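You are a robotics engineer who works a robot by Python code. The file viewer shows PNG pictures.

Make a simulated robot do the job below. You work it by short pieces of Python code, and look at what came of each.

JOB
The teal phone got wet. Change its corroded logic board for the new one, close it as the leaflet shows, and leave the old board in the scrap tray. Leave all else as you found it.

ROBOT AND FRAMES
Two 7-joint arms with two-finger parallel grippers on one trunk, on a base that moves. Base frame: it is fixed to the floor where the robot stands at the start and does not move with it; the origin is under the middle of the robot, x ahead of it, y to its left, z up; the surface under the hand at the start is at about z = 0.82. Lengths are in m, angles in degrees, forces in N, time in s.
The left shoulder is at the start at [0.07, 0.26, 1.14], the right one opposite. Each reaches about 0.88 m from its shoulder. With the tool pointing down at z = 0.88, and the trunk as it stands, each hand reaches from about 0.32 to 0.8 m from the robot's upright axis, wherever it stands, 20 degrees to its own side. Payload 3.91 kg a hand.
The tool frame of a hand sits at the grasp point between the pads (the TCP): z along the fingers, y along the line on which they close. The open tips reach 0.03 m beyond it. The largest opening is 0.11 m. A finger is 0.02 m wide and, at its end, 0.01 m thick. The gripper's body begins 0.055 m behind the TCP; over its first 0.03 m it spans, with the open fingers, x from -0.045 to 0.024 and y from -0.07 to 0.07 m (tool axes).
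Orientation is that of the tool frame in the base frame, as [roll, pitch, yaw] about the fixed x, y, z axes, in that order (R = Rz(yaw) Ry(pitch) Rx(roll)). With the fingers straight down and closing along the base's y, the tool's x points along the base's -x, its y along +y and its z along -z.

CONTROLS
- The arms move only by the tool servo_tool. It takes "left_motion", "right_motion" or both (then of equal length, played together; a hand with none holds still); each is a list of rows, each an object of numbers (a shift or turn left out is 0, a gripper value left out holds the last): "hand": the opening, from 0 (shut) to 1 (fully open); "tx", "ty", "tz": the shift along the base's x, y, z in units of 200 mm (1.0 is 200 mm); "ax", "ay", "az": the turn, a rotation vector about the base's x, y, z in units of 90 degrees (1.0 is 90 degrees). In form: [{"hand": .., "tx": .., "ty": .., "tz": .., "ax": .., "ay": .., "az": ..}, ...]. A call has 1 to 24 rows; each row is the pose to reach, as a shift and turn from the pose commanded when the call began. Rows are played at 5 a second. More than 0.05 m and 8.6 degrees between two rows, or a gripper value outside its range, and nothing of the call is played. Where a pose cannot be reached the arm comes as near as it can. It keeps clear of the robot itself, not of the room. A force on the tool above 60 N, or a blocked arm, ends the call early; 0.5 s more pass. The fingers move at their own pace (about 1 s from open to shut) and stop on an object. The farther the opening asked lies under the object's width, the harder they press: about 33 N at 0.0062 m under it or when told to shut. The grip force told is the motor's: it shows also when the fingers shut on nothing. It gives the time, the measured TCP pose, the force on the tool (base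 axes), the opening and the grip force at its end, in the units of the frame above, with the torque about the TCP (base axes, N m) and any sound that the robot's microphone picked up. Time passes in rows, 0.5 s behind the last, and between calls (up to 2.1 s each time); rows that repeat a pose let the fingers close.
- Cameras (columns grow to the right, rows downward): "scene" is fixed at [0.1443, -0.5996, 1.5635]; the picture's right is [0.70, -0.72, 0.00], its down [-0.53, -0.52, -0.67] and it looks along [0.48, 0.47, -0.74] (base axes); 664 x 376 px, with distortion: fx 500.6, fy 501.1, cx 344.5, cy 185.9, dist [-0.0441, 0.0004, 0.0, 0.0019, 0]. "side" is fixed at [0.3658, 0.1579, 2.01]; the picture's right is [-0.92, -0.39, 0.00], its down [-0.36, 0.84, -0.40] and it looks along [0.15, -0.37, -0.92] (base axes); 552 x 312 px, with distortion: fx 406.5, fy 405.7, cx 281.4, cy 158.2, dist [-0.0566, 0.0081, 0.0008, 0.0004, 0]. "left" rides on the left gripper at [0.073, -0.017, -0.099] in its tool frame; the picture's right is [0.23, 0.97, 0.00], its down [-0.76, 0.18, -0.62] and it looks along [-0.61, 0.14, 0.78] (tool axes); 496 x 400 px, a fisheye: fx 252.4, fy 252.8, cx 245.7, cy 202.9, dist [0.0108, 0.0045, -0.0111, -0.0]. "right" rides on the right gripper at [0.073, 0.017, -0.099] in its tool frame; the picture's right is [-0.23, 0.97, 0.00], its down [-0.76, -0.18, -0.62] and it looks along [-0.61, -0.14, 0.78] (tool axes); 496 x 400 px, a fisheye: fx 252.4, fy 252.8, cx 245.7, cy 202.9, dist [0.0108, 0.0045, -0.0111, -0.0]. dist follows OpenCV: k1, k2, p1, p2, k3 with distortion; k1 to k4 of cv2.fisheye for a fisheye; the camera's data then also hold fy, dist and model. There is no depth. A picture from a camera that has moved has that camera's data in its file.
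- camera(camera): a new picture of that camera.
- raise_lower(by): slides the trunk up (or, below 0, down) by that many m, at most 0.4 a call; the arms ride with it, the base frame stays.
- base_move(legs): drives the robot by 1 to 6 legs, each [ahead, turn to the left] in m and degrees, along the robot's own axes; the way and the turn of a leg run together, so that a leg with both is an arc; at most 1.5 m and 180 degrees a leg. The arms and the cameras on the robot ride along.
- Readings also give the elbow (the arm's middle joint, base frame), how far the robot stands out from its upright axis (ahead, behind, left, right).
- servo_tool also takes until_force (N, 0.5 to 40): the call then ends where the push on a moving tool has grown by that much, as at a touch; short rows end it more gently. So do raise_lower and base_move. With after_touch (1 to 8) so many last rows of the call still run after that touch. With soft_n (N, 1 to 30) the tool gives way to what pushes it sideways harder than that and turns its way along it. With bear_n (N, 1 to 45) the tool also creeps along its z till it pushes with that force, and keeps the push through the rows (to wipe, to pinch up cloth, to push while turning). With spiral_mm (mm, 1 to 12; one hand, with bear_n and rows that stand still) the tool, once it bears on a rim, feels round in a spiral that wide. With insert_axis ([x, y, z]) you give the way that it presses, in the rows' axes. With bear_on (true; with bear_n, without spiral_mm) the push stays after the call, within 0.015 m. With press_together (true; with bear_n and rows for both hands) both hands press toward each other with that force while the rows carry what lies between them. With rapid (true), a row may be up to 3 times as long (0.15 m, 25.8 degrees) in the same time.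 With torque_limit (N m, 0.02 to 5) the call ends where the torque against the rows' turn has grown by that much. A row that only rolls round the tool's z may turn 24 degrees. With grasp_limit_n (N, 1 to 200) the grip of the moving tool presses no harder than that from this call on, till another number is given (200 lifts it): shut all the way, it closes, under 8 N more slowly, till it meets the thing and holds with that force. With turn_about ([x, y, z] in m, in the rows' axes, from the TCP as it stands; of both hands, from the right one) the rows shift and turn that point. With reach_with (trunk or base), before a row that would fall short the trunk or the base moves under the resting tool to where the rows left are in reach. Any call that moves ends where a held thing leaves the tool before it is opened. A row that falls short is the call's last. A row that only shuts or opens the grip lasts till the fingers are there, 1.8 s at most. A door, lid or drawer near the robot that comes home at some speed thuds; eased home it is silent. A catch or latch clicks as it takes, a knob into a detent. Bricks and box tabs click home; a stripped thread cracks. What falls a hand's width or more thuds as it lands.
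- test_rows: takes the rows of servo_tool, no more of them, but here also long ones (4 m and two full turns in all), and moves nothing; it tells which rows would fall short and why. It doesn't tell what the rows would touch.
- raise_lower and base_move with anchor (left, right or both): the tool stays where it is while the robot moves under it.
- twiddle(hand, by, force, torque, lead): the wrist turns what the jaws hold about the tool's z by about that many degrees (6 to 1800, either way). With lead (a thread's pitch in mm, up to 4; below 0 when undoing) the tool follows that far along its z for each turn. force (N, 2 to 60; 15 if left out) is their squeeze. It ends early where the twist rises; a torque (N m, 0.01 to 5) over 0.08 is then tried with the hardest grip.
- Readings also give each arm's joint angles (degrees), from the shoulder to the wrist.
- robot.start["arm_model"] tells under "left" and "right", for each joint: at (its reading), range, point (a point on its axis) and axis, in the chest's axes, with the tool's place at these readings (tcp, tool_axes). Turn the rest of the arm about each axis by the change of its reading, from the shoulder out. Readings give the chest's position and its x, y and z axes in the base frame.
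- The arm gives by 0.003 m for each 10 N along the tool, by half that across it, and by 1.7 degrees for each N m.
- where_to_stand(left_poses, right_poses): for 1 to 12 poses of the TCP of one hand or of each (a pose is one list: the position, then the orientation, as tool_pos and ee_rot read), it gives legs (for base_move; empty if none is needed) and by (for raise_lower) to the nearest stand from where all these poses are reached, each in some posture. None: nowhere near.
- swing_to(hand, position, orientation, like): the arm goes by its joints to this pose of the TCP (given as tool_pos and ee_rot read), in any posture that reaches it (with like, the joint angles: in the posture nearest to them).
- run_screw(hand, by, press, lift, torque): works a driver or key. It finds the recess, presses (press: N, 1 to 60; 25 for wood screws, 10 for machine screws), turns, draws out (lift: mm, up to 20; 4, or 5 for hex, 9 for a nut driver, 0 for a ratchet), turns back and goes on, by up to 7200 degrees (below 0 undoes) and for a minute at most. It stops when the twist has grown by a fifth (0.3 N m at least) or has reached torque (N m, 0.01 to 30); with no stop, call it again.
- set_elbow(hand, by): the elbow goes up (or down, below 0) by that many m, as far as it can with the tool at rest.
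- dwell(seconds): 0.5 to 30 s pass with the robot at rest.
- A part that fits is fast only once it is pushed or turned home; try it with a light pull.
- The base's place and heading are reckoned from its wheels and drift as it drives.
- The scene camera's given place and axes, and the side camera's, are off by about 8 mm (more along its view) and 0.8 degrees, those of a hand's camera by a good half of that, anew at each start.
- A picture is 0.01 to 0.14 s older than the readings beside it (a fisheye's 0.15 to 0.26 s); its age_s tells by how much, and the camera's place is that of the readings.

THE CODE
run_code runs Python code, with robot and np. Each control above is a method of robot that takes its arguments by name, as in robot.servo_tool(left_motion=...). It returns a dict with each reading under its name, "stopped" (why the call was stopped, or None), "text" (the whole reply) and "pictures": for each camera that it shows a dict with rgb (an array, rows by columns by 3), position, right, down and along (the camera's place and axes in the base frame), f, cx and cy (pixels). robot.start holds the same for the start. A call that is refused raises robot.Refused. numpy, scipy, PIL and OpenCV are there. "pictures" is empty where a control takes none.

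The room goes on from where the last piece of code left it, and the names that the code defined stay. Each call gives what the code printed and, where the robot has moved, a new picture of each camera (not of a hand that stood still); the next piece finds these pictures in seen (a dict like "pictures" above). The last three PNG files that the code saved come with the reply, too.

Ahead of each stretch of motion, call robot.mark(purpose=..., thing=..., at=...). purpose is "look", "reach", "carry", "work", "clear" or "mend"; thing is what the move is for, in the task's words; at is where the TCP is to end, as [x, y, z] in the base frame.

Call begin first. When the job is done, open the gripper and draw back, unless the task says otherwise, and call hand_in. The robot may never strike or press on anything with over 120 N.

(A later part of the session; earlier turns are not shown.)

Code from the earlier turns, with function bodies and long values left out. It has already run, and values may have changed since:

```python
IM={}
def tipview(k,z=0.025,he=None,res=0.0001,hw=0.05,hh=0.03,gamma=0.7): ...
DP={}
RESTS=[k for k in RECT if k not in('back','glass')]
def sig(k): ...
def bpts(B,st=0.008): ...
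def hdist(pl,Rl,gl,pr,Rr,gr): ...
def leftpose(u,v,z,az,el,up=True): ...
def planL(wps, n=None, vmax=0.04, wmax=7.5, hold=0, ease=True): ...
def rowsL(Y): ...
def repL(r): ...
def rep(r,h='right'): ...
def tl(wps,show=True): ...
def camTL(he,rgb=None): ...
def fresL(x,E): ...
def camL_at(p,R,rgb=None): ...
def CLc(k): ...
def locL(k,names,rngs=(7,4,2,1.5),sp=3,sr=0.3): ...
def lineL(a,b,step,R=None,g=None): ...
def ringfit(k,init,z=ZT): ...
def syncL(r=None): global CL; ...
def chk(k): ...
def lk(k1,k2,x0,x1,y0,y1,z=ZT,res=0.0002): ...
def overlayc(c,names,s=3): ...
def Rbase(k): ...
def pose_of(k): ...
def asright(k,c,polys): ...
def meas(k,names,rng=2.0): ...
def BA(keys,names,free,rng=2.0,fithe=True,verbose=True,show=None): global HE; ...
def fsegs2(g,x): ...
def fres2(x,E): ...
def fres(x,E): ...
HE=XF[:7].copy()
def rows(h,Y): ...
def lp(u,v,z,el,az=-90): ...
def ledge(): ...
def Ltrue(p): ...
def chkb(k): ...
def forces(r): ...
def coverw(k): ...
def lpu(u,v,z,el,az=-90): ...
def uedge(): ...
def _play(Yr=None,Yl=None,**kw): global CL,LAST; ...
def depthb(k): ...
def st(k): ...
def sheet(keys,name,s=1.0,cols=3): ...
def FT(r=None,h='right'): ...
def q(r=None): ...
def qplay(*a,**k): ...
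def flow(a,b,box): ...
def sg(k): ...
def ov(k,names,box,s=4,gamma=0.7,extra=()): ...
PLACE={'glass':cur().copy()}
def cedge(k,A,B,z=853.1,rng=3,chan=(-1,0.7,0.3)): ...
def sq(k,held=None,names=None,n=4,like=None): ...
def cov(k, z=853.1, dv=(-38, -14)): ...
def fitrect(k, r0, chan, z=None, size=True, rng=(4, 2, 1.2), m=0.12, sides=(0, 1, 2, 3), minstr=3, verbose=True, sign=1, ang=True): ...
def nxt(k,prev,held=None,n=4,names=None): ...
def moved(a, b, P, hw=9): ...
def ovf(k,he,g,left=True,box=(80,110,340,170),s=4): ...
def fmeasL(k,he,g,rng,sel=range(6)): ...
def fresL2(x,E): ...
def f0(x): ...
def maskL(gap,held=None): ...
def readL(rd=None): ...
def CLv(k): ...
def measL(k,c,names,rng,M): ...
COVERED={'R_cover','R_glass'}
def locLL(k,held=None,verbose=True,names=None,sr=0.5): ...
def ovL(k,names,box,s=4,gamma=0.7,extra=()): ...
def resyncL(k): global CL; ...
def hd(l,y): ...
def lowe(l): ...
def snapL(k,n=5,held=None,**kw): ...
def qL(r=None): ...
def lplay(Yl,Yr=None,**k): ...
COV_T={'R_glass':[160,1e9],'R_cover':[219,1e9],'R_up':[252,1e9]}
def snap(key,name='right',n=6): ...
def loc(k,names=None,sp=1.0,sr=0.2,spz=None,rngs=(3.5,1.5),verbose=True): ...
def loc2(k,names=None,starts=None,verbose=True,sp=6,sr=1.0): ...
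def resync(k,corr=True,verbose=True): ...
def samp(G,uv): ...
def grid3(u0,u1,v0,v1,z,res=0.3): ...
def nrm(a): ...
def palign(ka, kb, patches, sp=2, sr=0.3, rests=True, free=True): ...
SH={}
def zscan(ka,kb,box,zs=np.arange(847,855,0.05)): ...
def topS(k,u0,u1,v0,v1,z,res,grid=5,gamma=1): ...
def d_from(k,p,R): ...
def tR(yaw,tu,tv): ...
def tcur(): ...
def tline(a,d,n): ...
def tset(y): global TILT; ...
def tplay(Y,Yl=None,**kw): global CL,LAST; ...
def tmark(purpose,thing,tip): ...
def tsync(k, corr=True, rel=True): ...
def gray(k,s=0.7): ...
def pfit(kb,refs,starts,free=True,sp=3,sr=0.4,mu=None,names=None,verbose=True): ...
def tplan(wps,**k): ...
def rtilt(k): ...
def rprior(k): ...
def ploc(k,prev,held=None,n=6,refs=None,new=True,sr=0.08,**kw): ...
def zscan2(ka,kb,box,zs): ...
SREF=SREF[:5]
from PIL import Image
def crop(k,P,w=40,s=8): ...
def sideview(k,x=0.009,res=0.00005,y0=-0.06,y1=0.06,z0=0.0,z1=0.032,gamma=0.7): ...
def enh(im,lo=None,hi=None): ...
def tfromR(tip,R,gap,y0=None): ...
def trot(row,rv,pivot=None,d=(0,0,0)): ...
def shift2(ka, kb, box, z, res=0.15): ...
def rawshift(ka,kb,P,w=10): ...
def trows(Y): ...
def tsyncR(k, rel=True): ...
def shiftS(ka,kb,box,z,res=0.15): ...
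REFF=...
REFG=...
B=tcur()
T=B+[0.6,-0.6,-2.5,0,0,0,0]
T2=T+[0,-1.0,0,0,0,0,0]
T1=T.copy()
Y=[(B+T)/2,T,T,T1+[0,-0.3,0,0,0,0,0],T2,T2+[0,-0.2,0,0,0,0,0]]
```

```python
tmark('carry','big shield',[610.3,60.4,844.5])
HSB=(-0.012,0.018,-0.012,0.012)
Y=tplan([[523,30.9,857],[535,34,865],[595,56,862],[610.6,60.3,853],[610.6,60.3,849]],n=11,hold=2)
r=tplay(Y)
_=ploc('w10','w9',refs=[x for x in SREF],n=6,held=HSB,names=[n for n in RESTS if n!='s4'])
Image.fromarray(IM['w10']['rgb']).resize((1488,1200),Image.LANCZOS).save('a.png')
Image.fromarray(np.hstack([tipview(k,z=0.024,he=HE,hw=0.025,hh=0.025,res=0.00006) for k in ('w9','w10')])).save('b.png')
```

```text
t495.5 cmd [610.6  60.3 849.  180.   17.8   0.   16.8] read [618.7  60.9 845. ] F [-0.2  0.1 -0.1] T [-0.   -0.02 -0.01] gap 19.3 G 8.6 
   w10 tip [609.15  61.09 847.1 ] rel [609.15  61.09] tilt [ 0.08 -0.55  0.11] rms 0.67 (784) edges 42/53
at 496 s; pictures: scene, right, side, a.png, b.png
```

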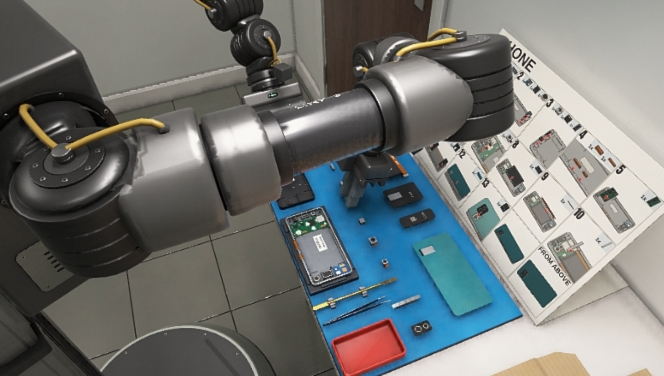

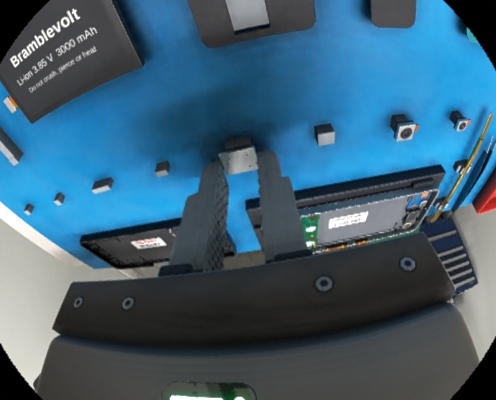

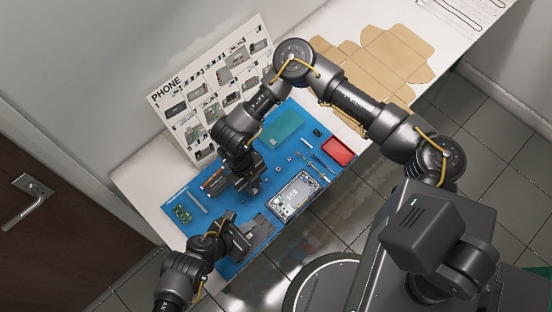

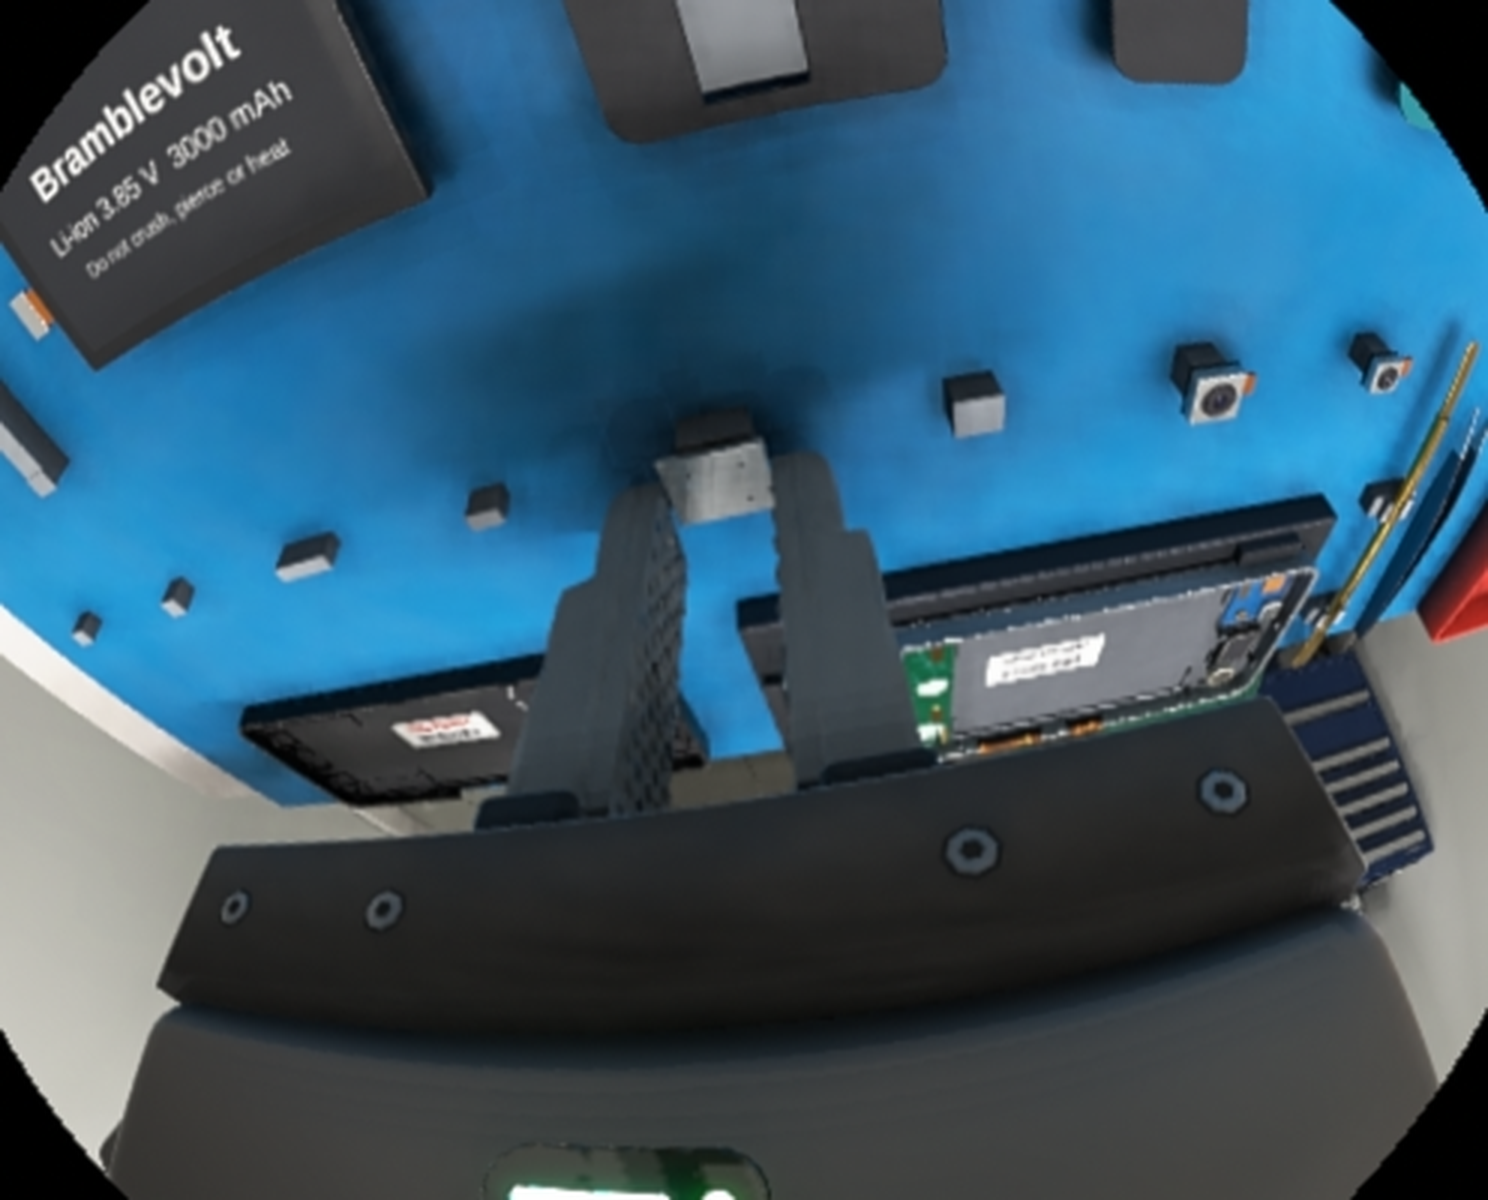

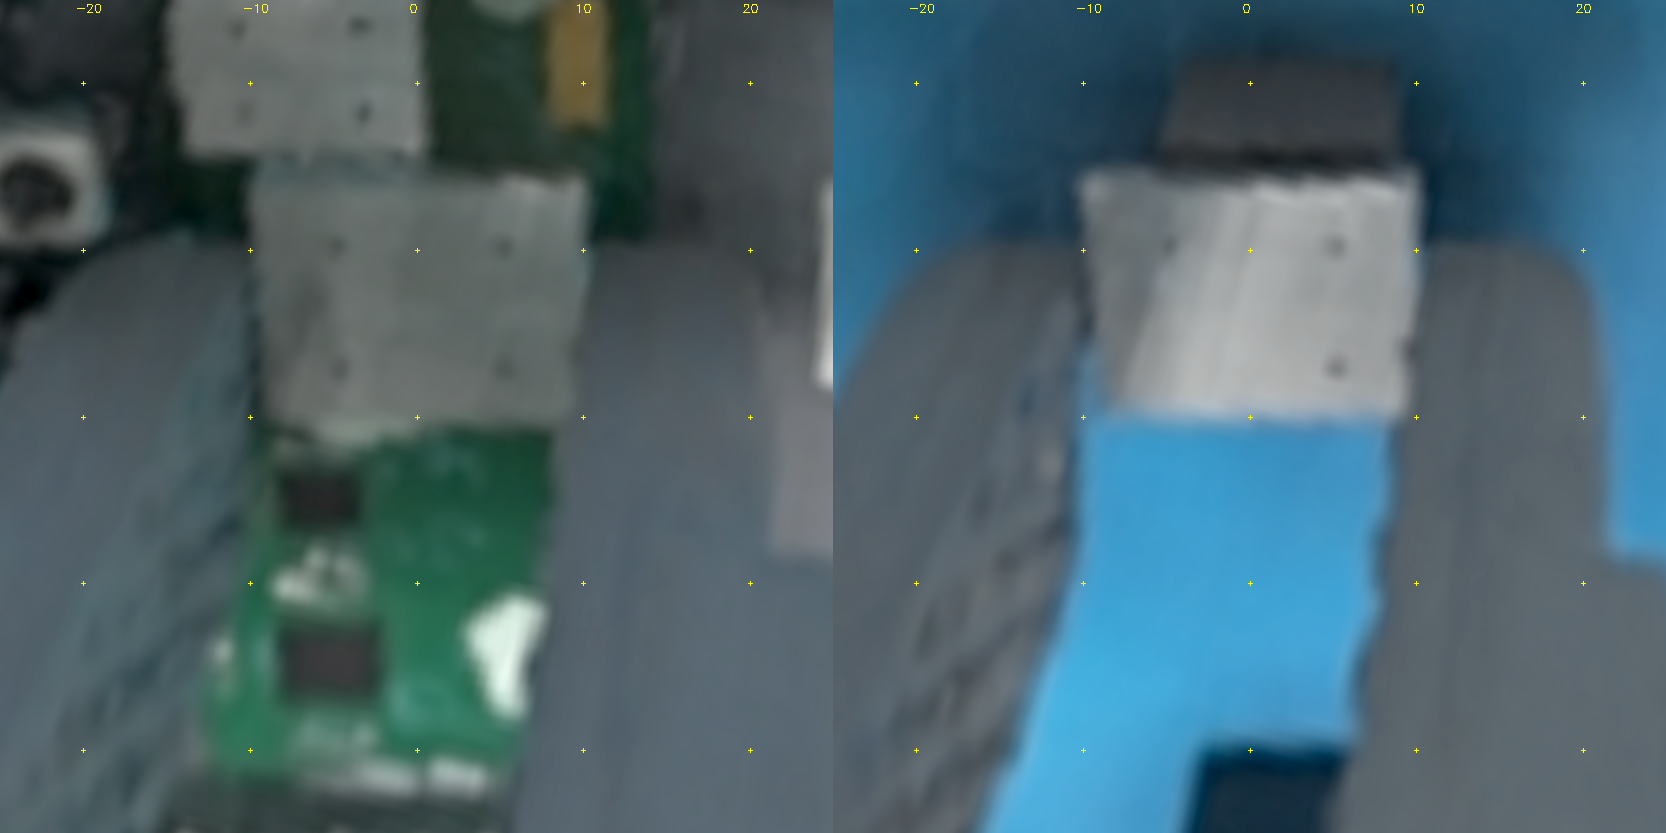

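```python
B=tcur(); T=B+[1.2,-0.8,-3.3,0,0,0,0.4]
r=tplay([B+(T-B)*0.5,B+(T-B)*0.85,T,T,T])
COVERED.add('s4'); COV_T['s4']=[494,1e9]
_=ploc('w11','w10',refs=[x for x in SREF],n=6,held=HSB)
```

```text
t496.6 cmd [611.8  59.5 845.7 180.   17.8   0.   17.2] read [619.9  59.4 842.7] F [ 0.  -0.   0.2] T [ 0.01  0.02 -0.02] gap 19.4 G 8.9 
   w11 tip [610.57  59.58 844.06] rel [610.57  59.58] tilt [ 0.07 -1.    0.08] rms 0.69 (784) edges 40/49
at 497 s; pictures: scene, side
```

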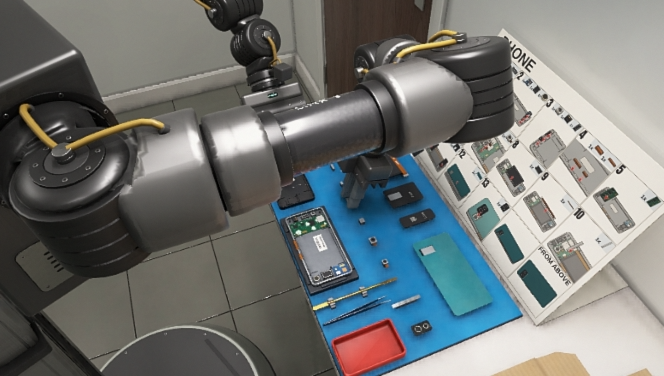

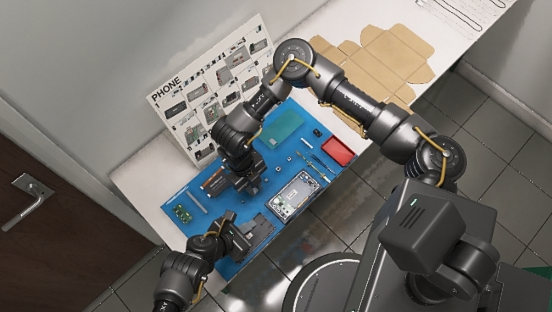

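```python
PLACE['shield_b']=dict(tip=(610.57,59.58,843.8),c=(616.6,59.5),img='w11')
tmark('clear','big shield',[611.8,59.5,858])
B=tcur()+[0,0,-0.4,0,0,0,0]; B2=B.copy(); B2[4]=27
r=tplay([B,B2,B2],grasp_limit_n=200)
snap('w12',n=5); DP['w12']=DP['w11']; SH['w12']=SH['w11']; IM['w12']['held']=HSB
tmark('reach','small shield: near side, to pry it',[526.5,33,848])
Y=tplan([[611,59,854,180,27,0,16.5],[590,52,864,178,27,0,13],[535,35,862,172,0,0,3],[526.6,32.8,855,170,0,0,0],[526.6,32.8,851,170,0,0,0]],n=12,hold=2)
r=tplay(Y)
_=ploc('w13','w7',refs=REFG,n=8)
Image.fromarray(topS('w13',490,560,5,65,850.3,0.05,gamma=0.6)).save('b.png')
Image.fromarray(topS('w13',595,635,35,85,843.2,0.05,gamma=0.8)).save('a.png')
```

```text
t497.5 cmd [611.8  59.5 845.3 180.   27.    0.   17.2] read [620.3  59.6 842.5] F [ 0.   0.2 -0.1] T [0.01 0.   0.03] gap 27.7 G 0.1 
t500.4 cmd [526.6  32.8 851.  170.    0.    0.    0. ] read [525.   33.9 849.1] F [ 0.3  0.1 -0.2] T [ 0.01  0.   -0.01] gap 0.0 G 25.6 
   w13 tip [524.72  33.16 849.55] rel [524.11  33.08] tilt [-0.43 -0.43  0.07] rms 0.33 (11042) edges 25/28
at 500 s; pictures: scene, right, side, b.png, a.png
```

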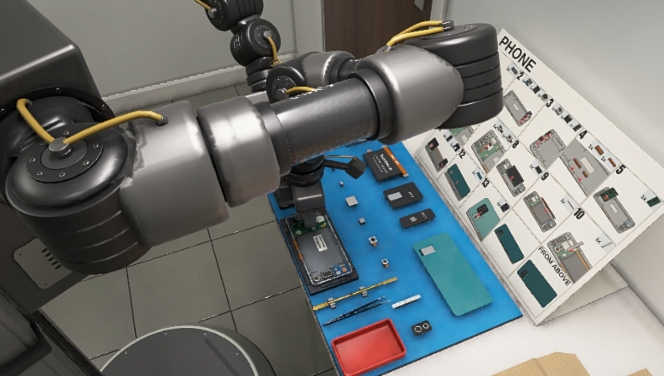

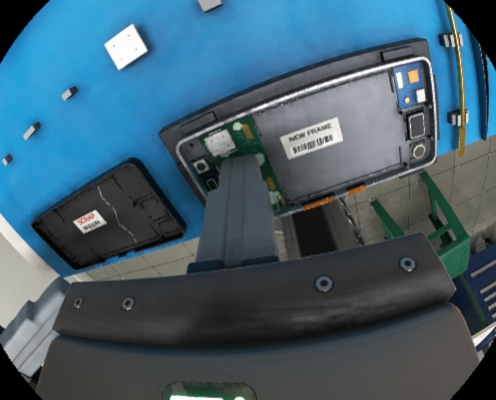

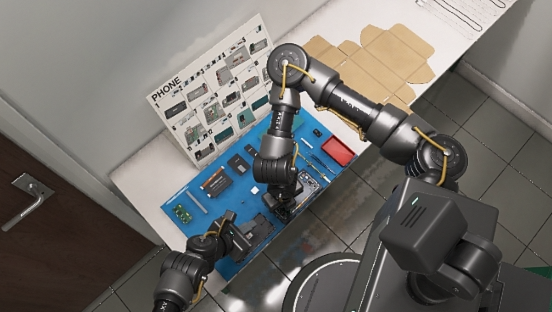

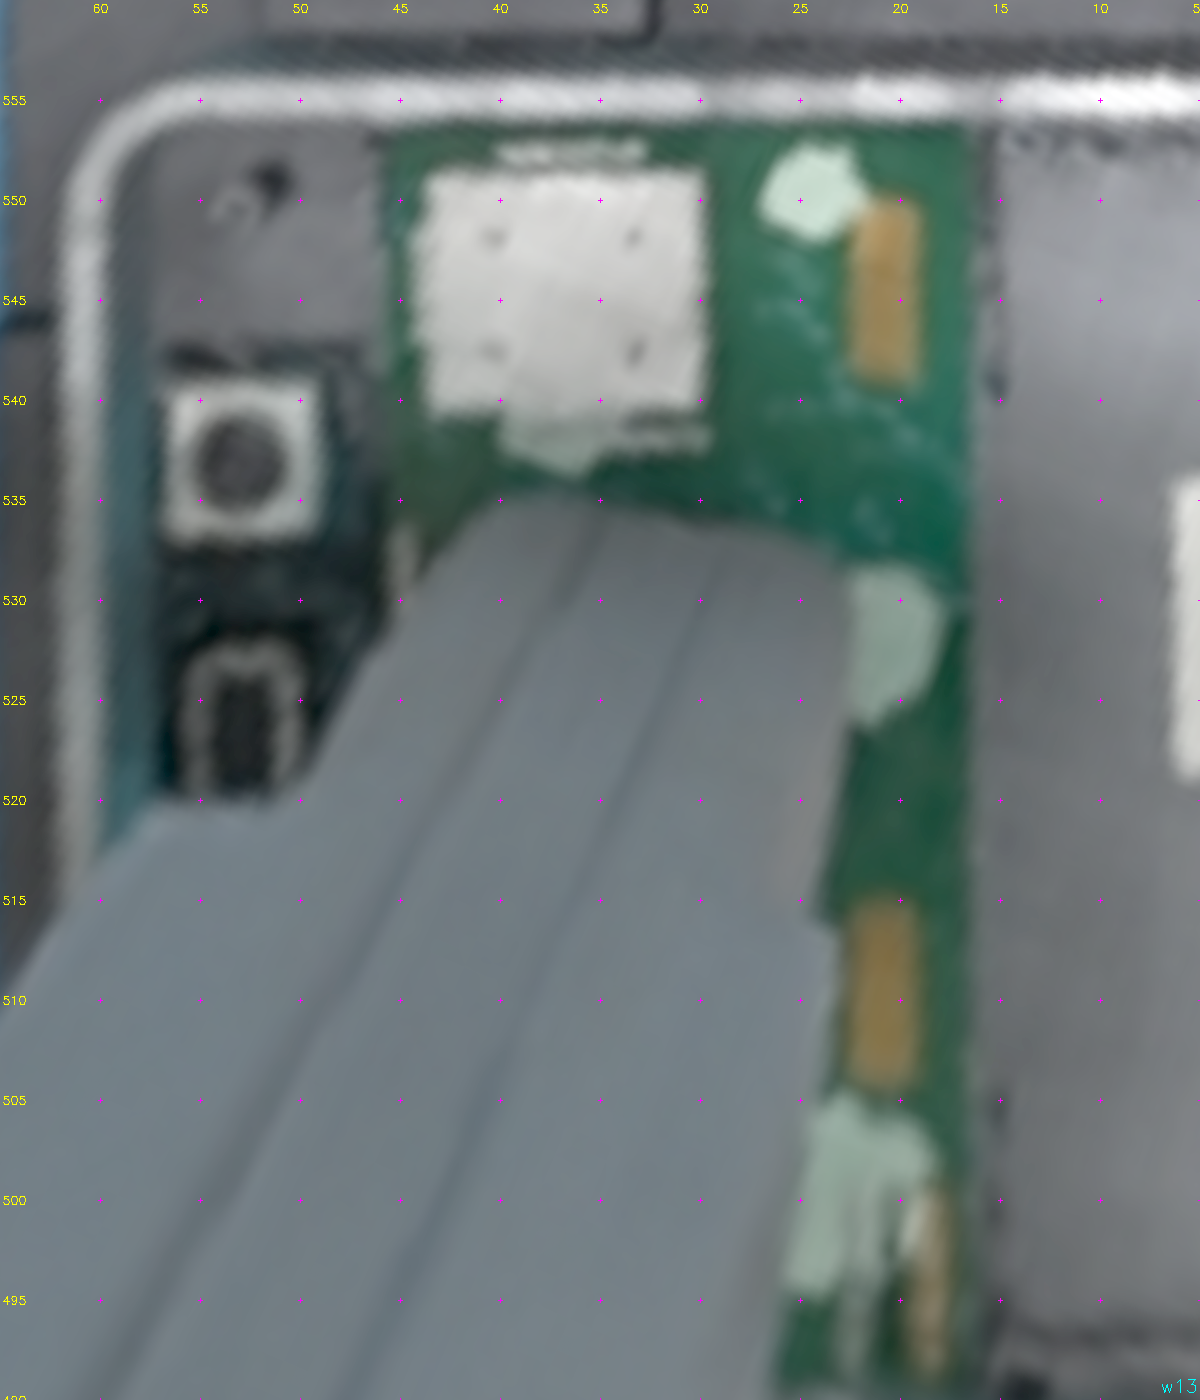

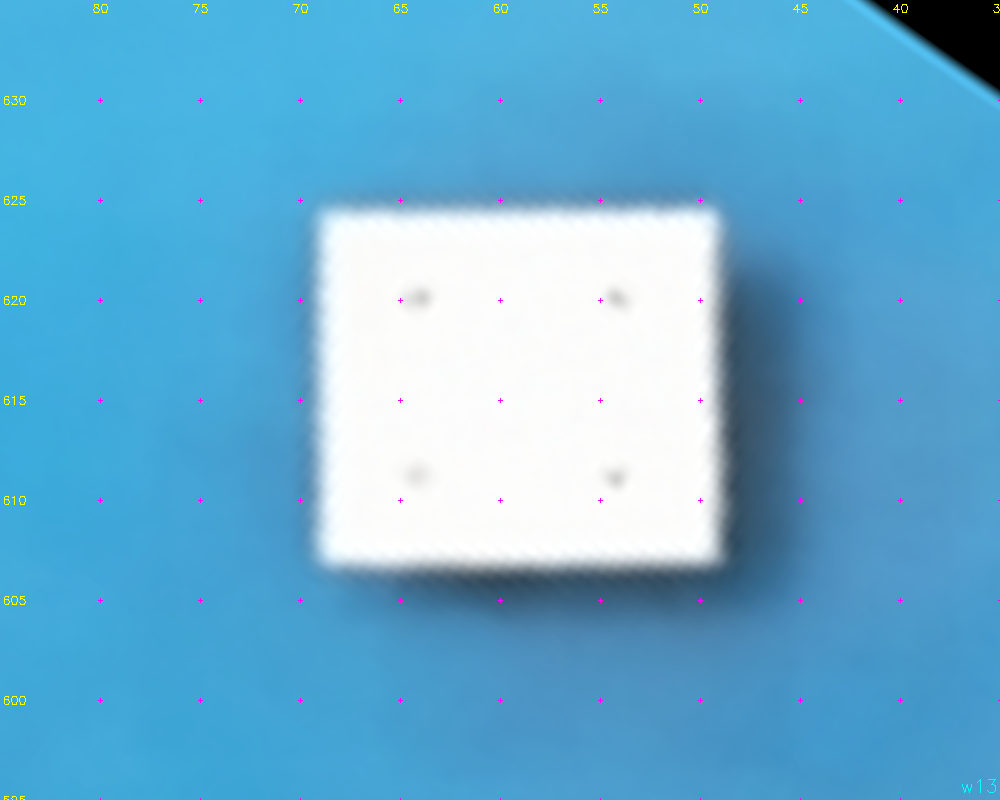

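```python
PLACE['shield_b']['c']=(615.65,59.0)
tmark('work','small shield: pry it up',[530,33,849])
B=tcur()
Y=[B+[2.4,0,-0.3,0,0,0,0],B+[4.6,0,-0.6,0,0,0,0],B+[5.8,0,-2.0,0,0,0,0],B+[7.6,0,-2.7,0,0,0,0],B+[9.2,0,-2.7,0,0,0,0]]
B=B+[9.6,0,-2.7,0,0,0,0]
Y+=[B,B+[0.3,0,0.3,0,0,0,-1.2],B+[0.5,0,0.6,0,0,0,-2.4],B+[0.5,0,0.9,0,0,0,-3.6]]+[B+[0.5,0,1.1,0,0,0,-4.5]]*3
r=tplay(Y)
_=ploc('w14','w13',refs=[REFG[0]]+REFG[2:],n=8)
Image.fromarray(topS('w14',490,560,5,65,850.3,0.05,gamma=0.6)).save('b.png')
```

```text
t502.9 cmd [536.7  32.8 849.4 170.    0.    0.   -4.5] read [534.6  33.2 848.9] F [-1.8 -0.2  2.4] T [-0.02  0.05  0.01] gap 0.0 G 25.5 
   w14 tip [536.08  33.29 849.22] rel [535.57  33.34] tilt [-0.13 -0.14  0.23] rms 0.36 (8792) edges 43/48
at 503 s; pictures: scene, right, side, b.png
```

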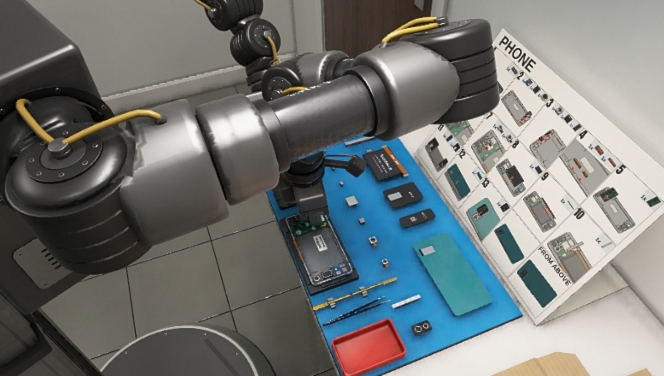

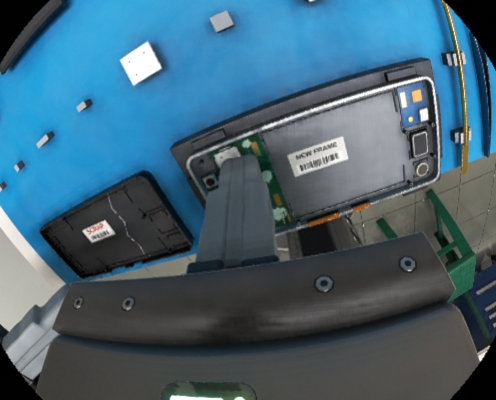

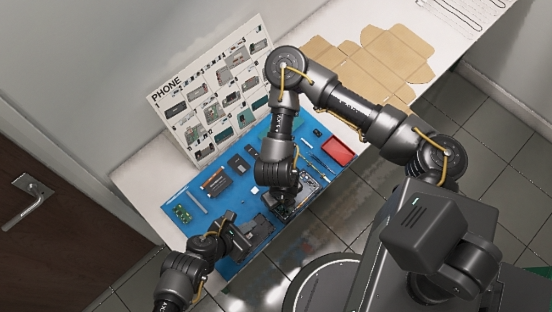

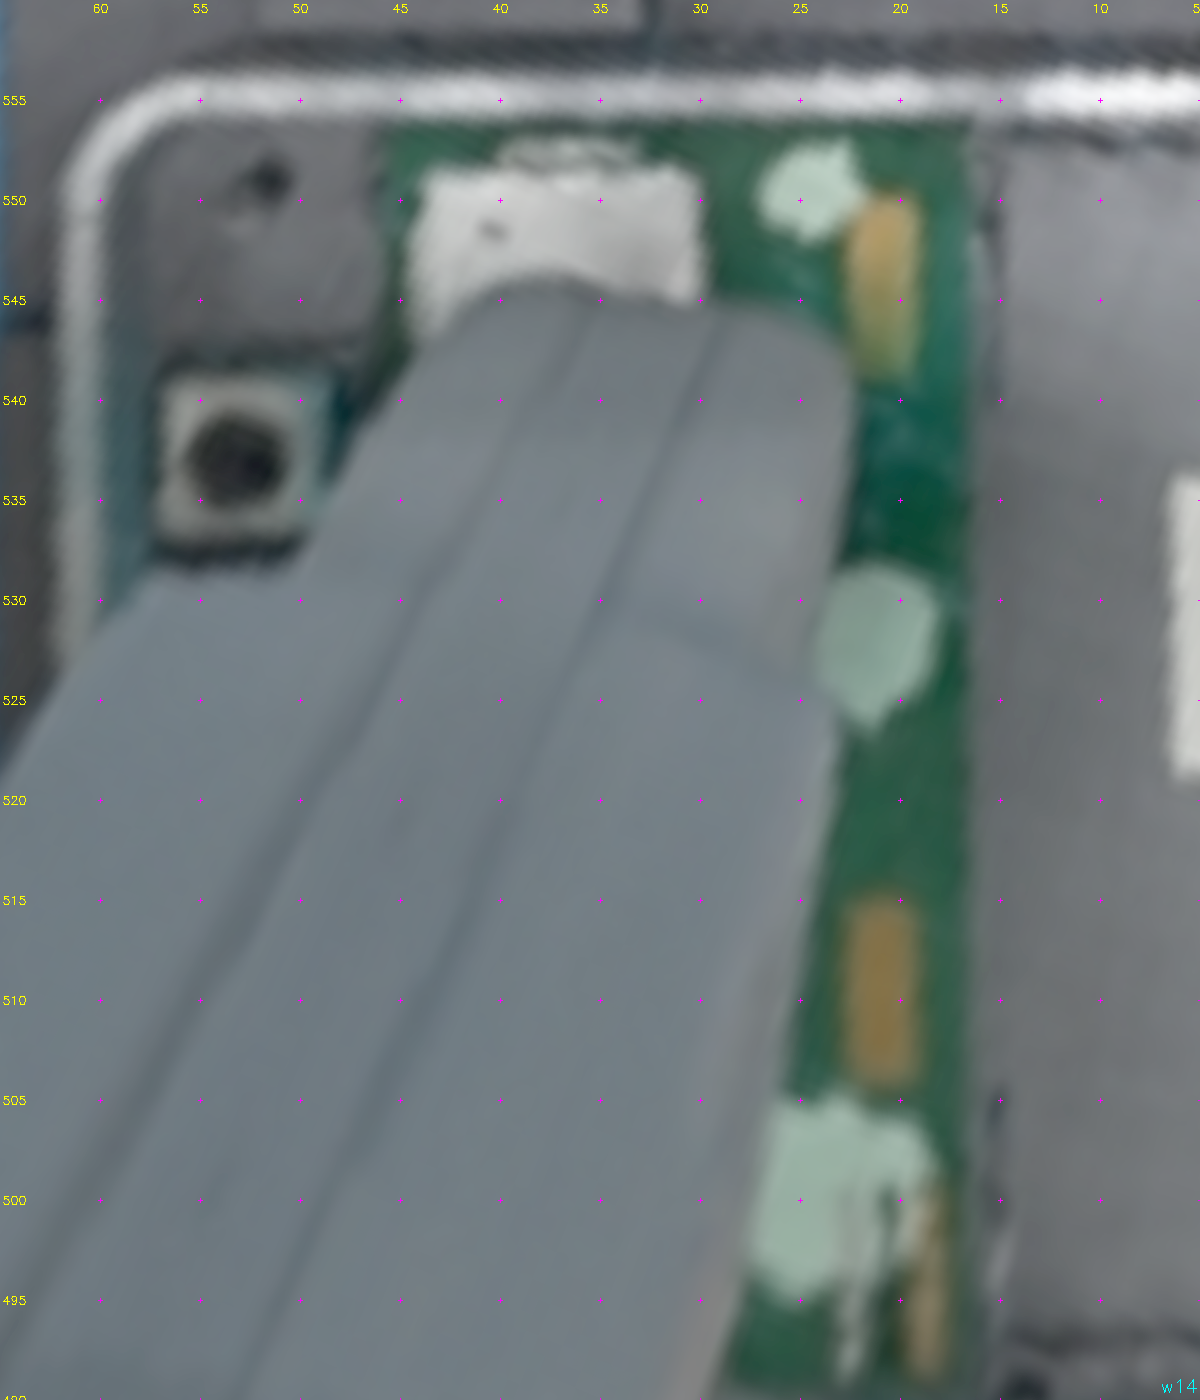

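```python
tmark('mend','small shield: set the toe against it again',[529,33,848.5])
Y=[[533,32.8,850.6,170,0,0,-3.2],[529.5,32.8,850.8,170,0,0,-1.5],[527.4,32.8,849.8,170,0,0,0],[527.2,32.8,848.2,170,0,0,0.4],[528.6,32.8,847.9,170,0,0,0.4],[530.6,32.8,847.9,170,0,0,0.2],[532.4,32.8,847.9,170,0,0,0]]+[[533.6,32.8,847.9,170,0,0,0]]*3
r=tplay(Y)
_=ploc('w15','w14',refs=[REFG[0]]+REFG[2:],n=8)
Image.fromarray(topS('w15',510,560,15,60,849.7,0.05,gamma=0.6)).save('b.png')
```

```text
t505.0 cmd [533.6  32.8 847.9 170.    0.    0.    0. ] read [529.7  33.7 849.3] F [-6.9 -1.9  4.2] T [-0.04  0.18  0.06] gap 0.0 G 25.8 
   w15 tip [529.45  32.9  848.45] rel [528.88  32.89] tilt [-0.48  0.28  0.17] rms 0.39 (9489) edges 34/37
at 505 s; pictures: scene, right, side, b.png
```

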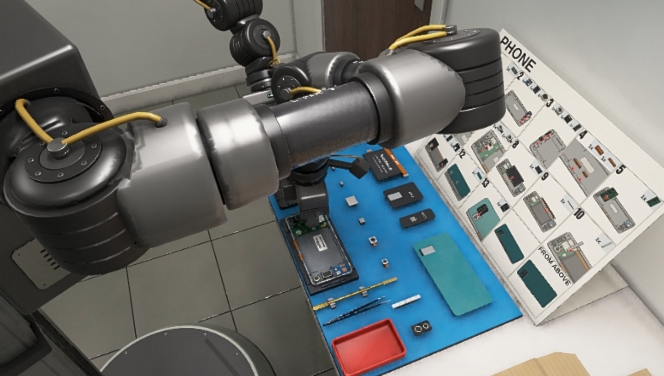

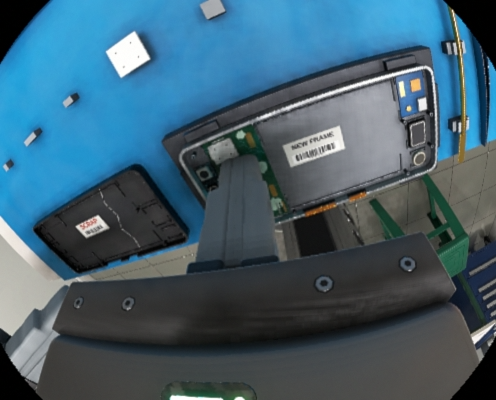

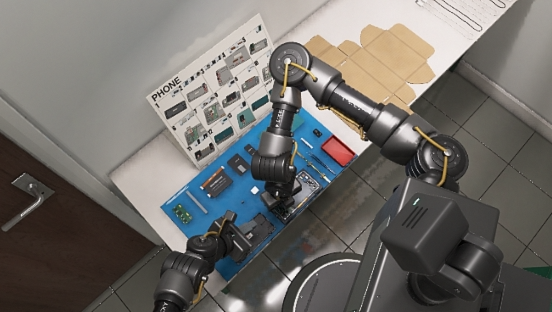

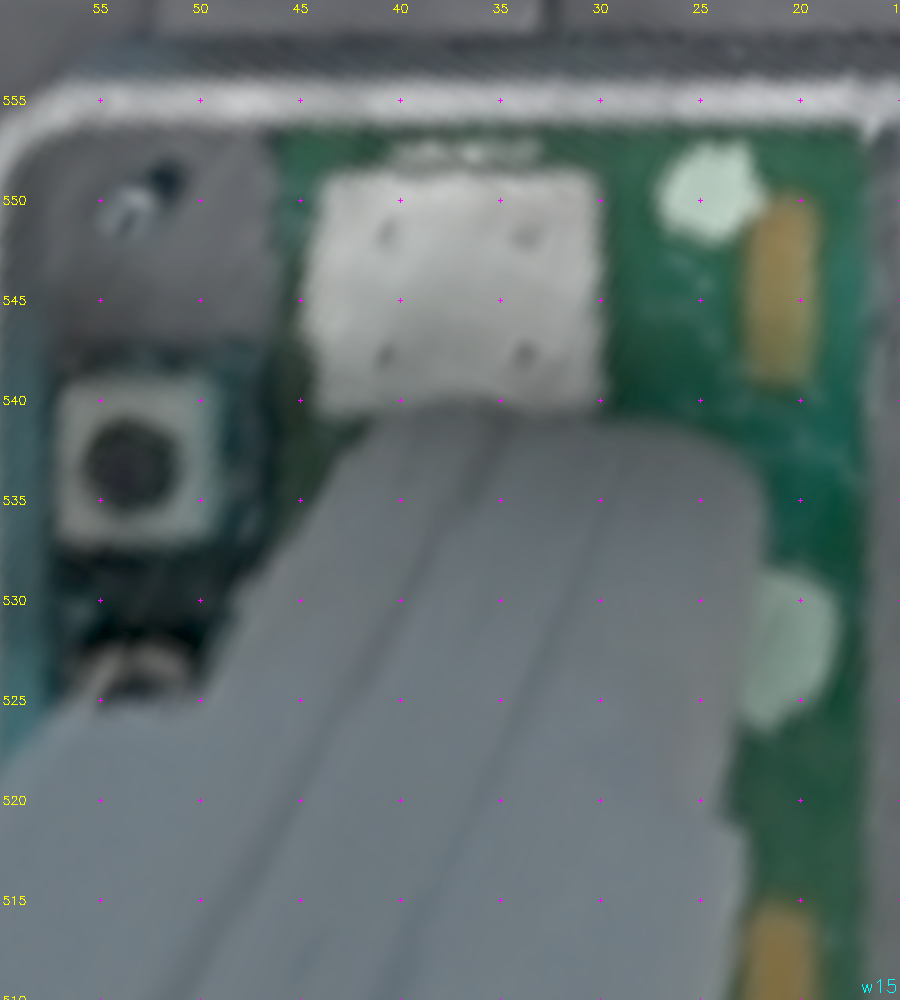

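```python
tmark('work','small shield: pry it up',[529.5,33,849])
B=tcur()
Y=[B+[1.0,0,0.0,0,0,0,0],B+[1.7,0,0.1,0,0,0,-0.9],B+[1.9,0,0.3,0,0,0,-2.0]]+[B+[1.9,0,0.5,0,0,0,-3.0]]*3
r=tplay(Y)
_=ploc('w16','w15',refs=[REFG[0]]+REFG[2:],n=8)
Image.fromarray(topS('w16',510,560,15,60,849.7,0.05,gamma=0.6)).save('b.png')
```

```text
t506.3 cmd [535.5  32.8 848.4 170.    0.    0.   -3. ] read [528.1  33.6 848.3] F [-9.  -1.2  2.9] T [-0.01  0.23  0.03] gap 0.0 G 25.4 HEARD pop
   w16 tip [530.16  32.76 848.54] rel [529.6   32.72] tilt [-0.27  0.33  0.24] rms 0.35 (9448) edges 37/40
at 506 s; pictures: scene, side, b.png
```

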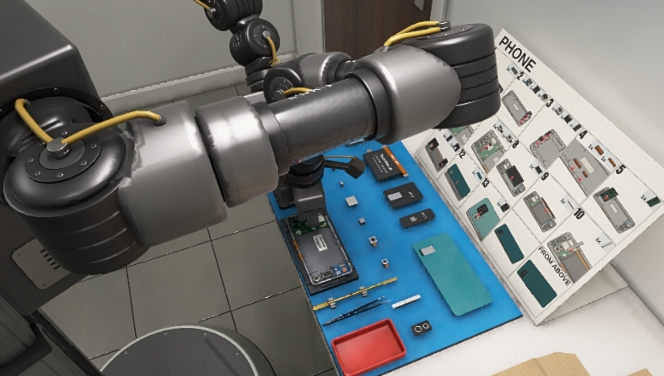

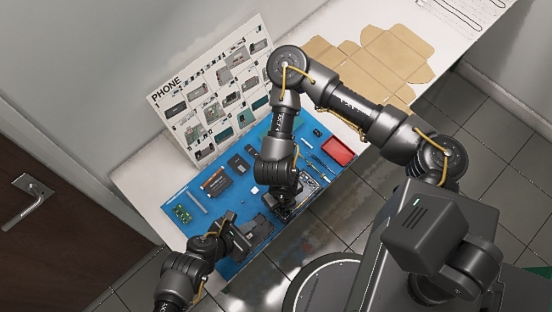

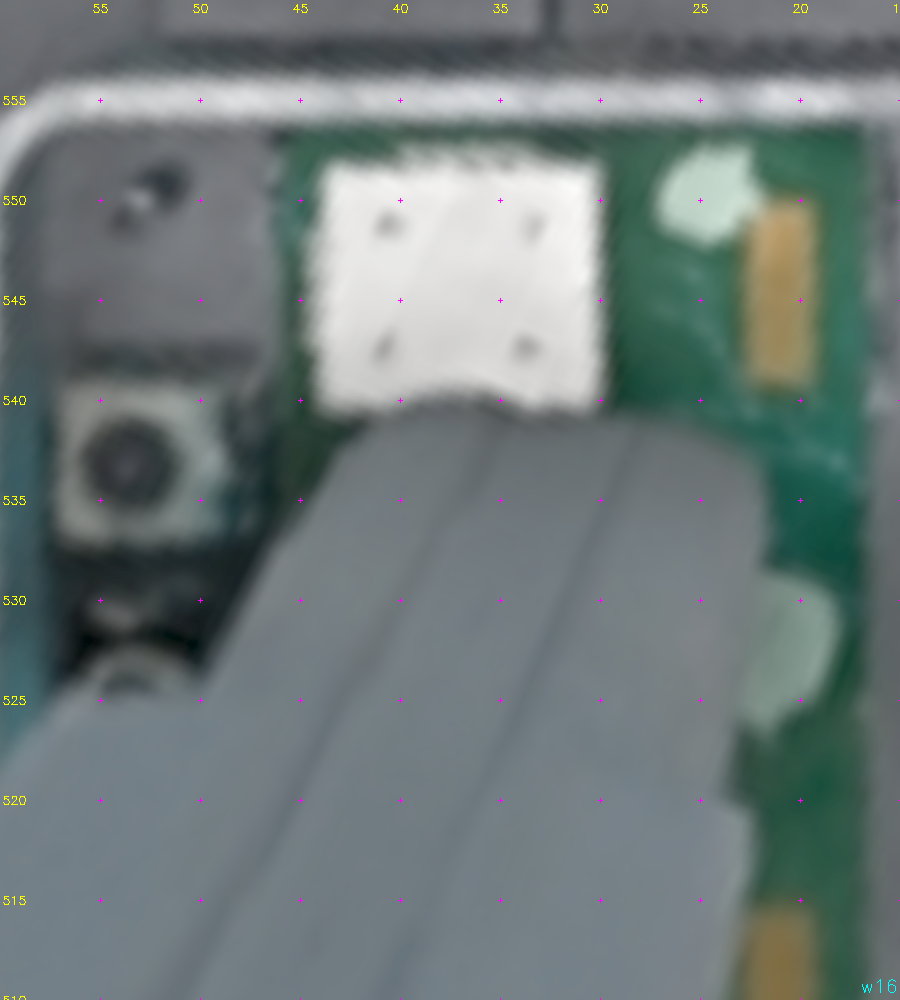

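```python
tmark('reach','small shield',[537.8,35.3,851])
Y=tplan([[528.5,32.8,849.6,170,0,0,-3],[527,33,853,170.5,0,0,-2],[531,34,858.5,175,14,0,6],[538.0,35.3,856.5,180,22,0,12.5],[538.2,35.3,854.6,180,22,0,13.2]],n=10,hold=2)
r=tplay(Y)
REFH=[REFF[0]]+REFF[2:]
_=ploc('w17','w16',refs=REFH,n=8)
Image.fromarray(topS('w17',515,560,10,65,849.7,0.05,gamma=0.6)).save('b.png')
```

```text
t508.8 cmd [538.2  35.3 854.6 180.   22.    0.   13.2] read [544.   36.2 853.8] F [-0.3 -0.   0.1] T [ 0.    0.   -0.02] gap 21.8 G 0.1 
   w17 tip [537.62  35.77 853.71] rel [537.67  35.38] tilt [-0.01 -0.6   0.16] rms 0.30 (8226) edges 48/57
at 509 s; pictures: scene, right, side, b.png
```

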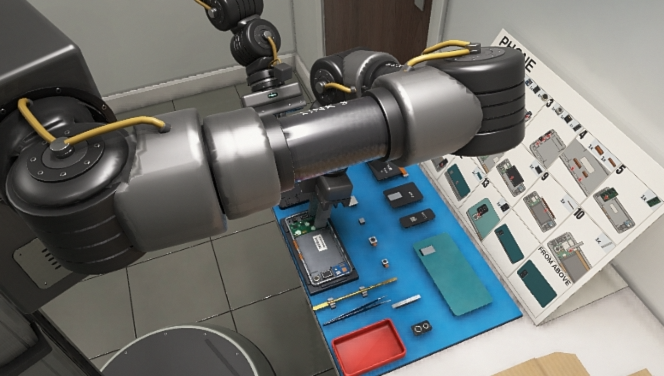

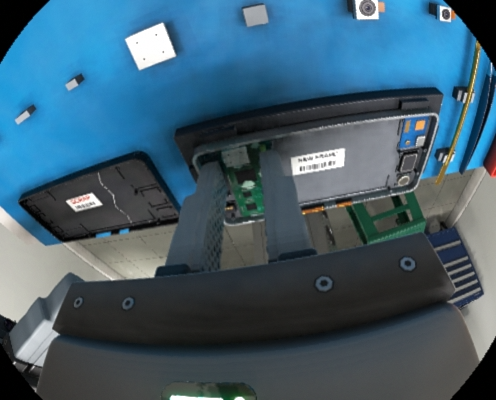

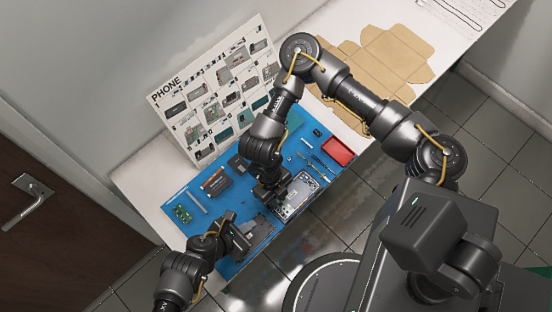

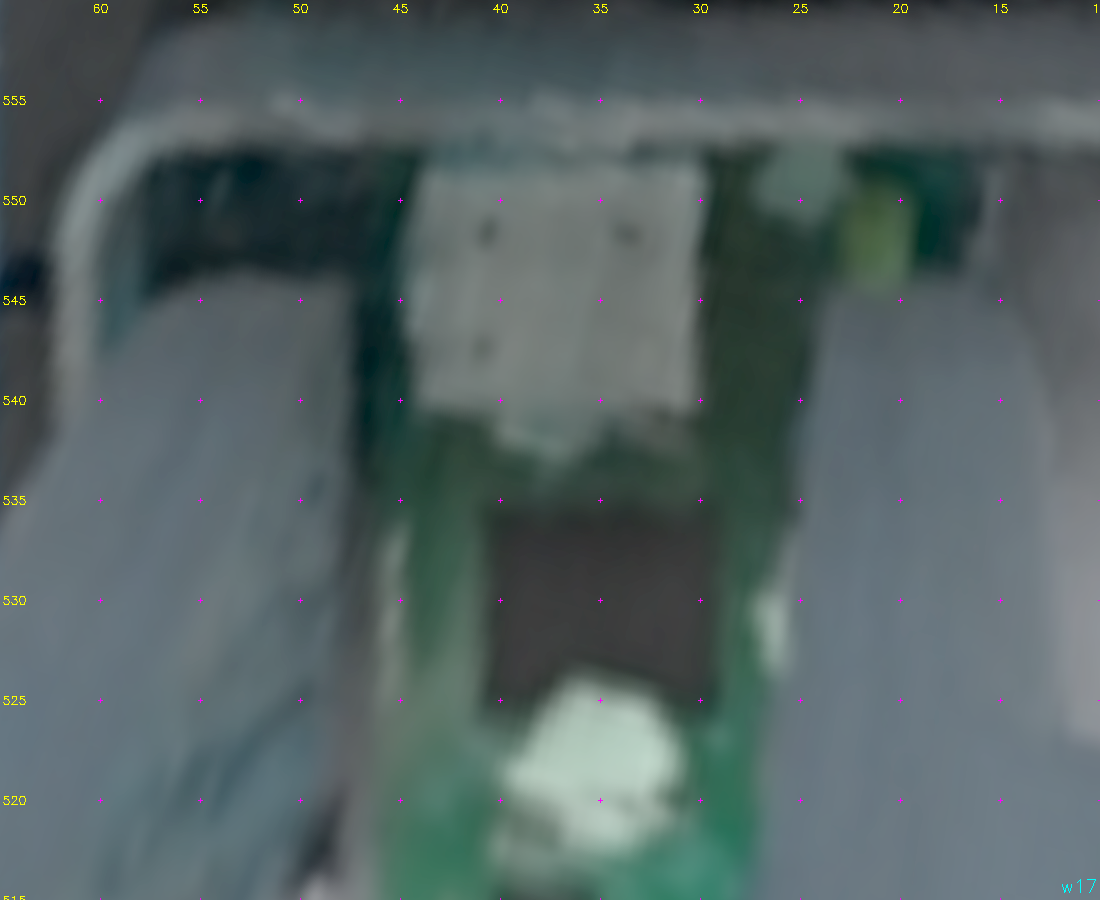

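```python
B=tcur(); T=B+[-0.3,-0.1,-3.2,0,0,0,0.3]; T2=T+[0,-1.6,0,0,0,0,0]; T2[4]=12.2
T1=T.copy(); T1[4]=17.5
Y=[(B+T)/2,T,T,T1+[0,-0.6,0,0,0,0,0],T2,T2+[0,-0.2,0,0,0,0,0]]
r=tplay(Y,grasp_limit_n=8)
_=ploc('w18','w17',refs=REFH,n=8)
Image.fromarray(topS('w18',515,560,10,65,849.7,0.05,gamma=0.6)).save('b.png')
```

```text
t510.8 cmd [537.9  33.4 851.4 180.   12.2   0.   13.5] read [544.5  34.6 850. ] F [0.9 1.9 0.9] T [ 0.03 -0.02 -0.01] gap 13.5 G 8.6 
   w18 tip [536.9   35.21 850.77] rel [537.19  35.02] tilt [ 0.25 -0.15  0.05] rms 0.35 (8370) edges 49/57
at 511 s; pictures: scene, right, side, b.png
```

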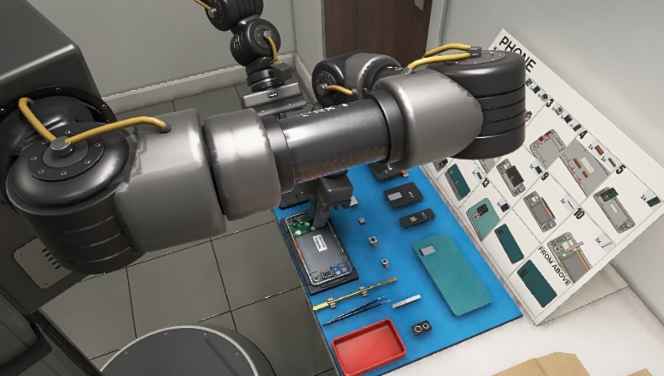

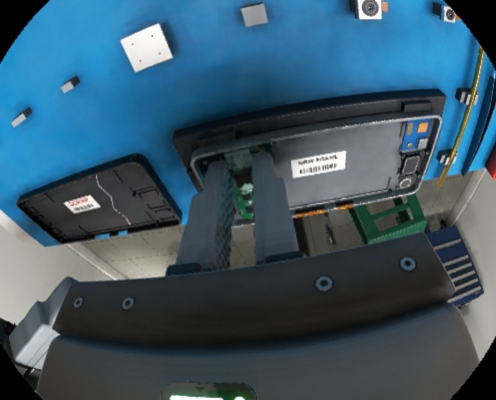

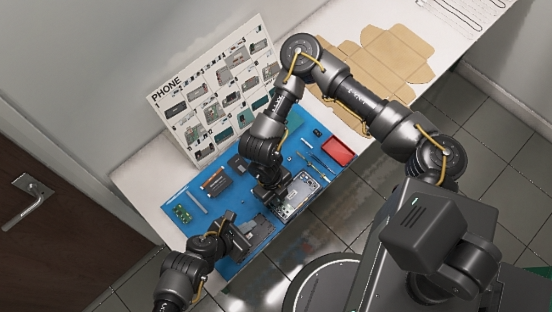

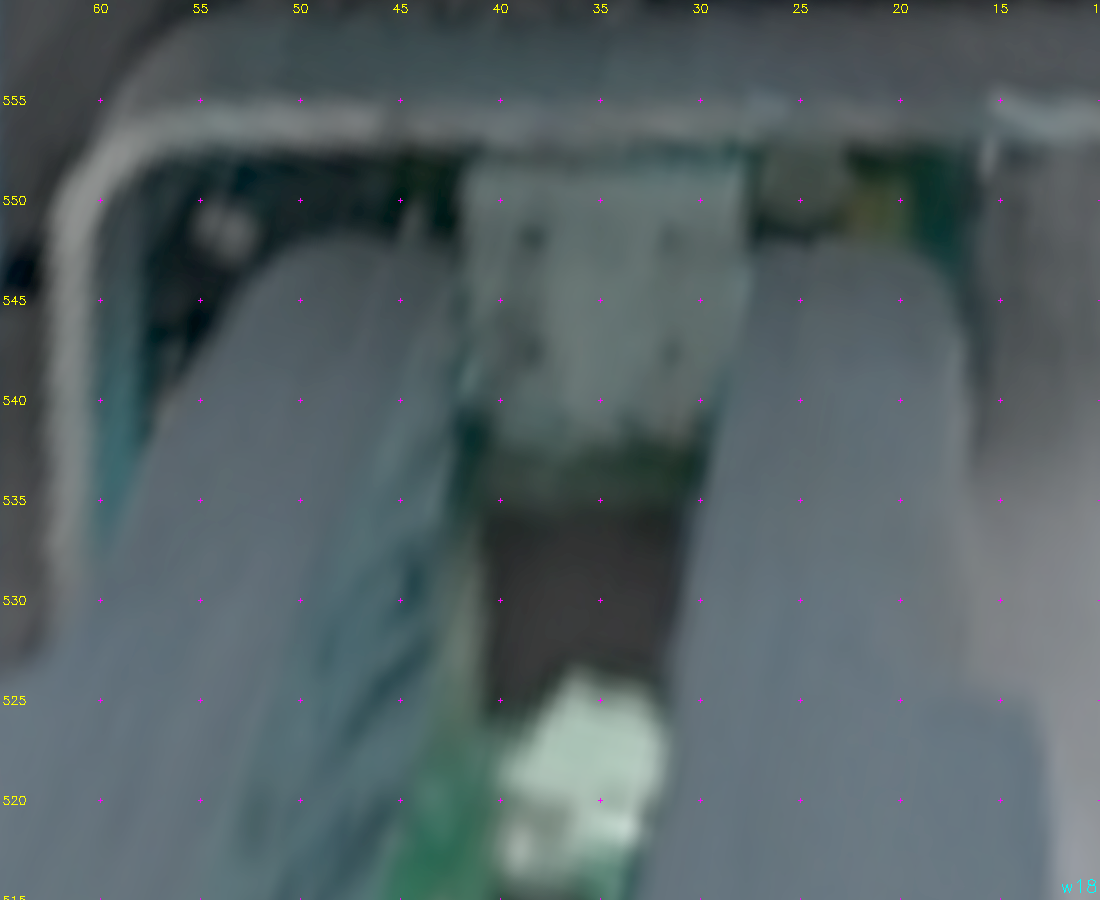

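```python
tmark('carry','small shield',[607.7,10.7,843.5])
HSS=(-0.005,0.018,-0.009,0.009)
Y=tplan([[537.9,33.6,857],[548,31,864],[595,15,861],[608.8,10.4,853],[608.8,10.4,848.3]],n=10,hold=2)
r=tplay(Y)
SREF2=[('w15',(604,627,47,71,842.4),1)]
_=ploc('w19','w18',refs=SREF+SREF2,n=6,held=HSS,names=[n for n in RESTS if n!='s3'])
Image.fromarray(np.hstack([tipview(k,z=0.024,he=HE,hw=0.025,hh=0.03,res=0.00006) for k in ('w18','w19')])).save('b.png')
```

```text
t513.5 cmd [608.8  10.4 848.3 180.   12.2   0.   13.5] read [616.3  11.8 846.5] F [-0.1  0.3  0. ] T [-0.04  0.02 -0.03] gap 13.4 G 8.0 
   w19 tip [608.34  10.81 845.67] rel [608.34  10.81] tilt [ 0.25 -0.56 -0.46] rms 0.42 (4230) edges 2/4
at 514 s; pictures: scene, right, side, b.png
```

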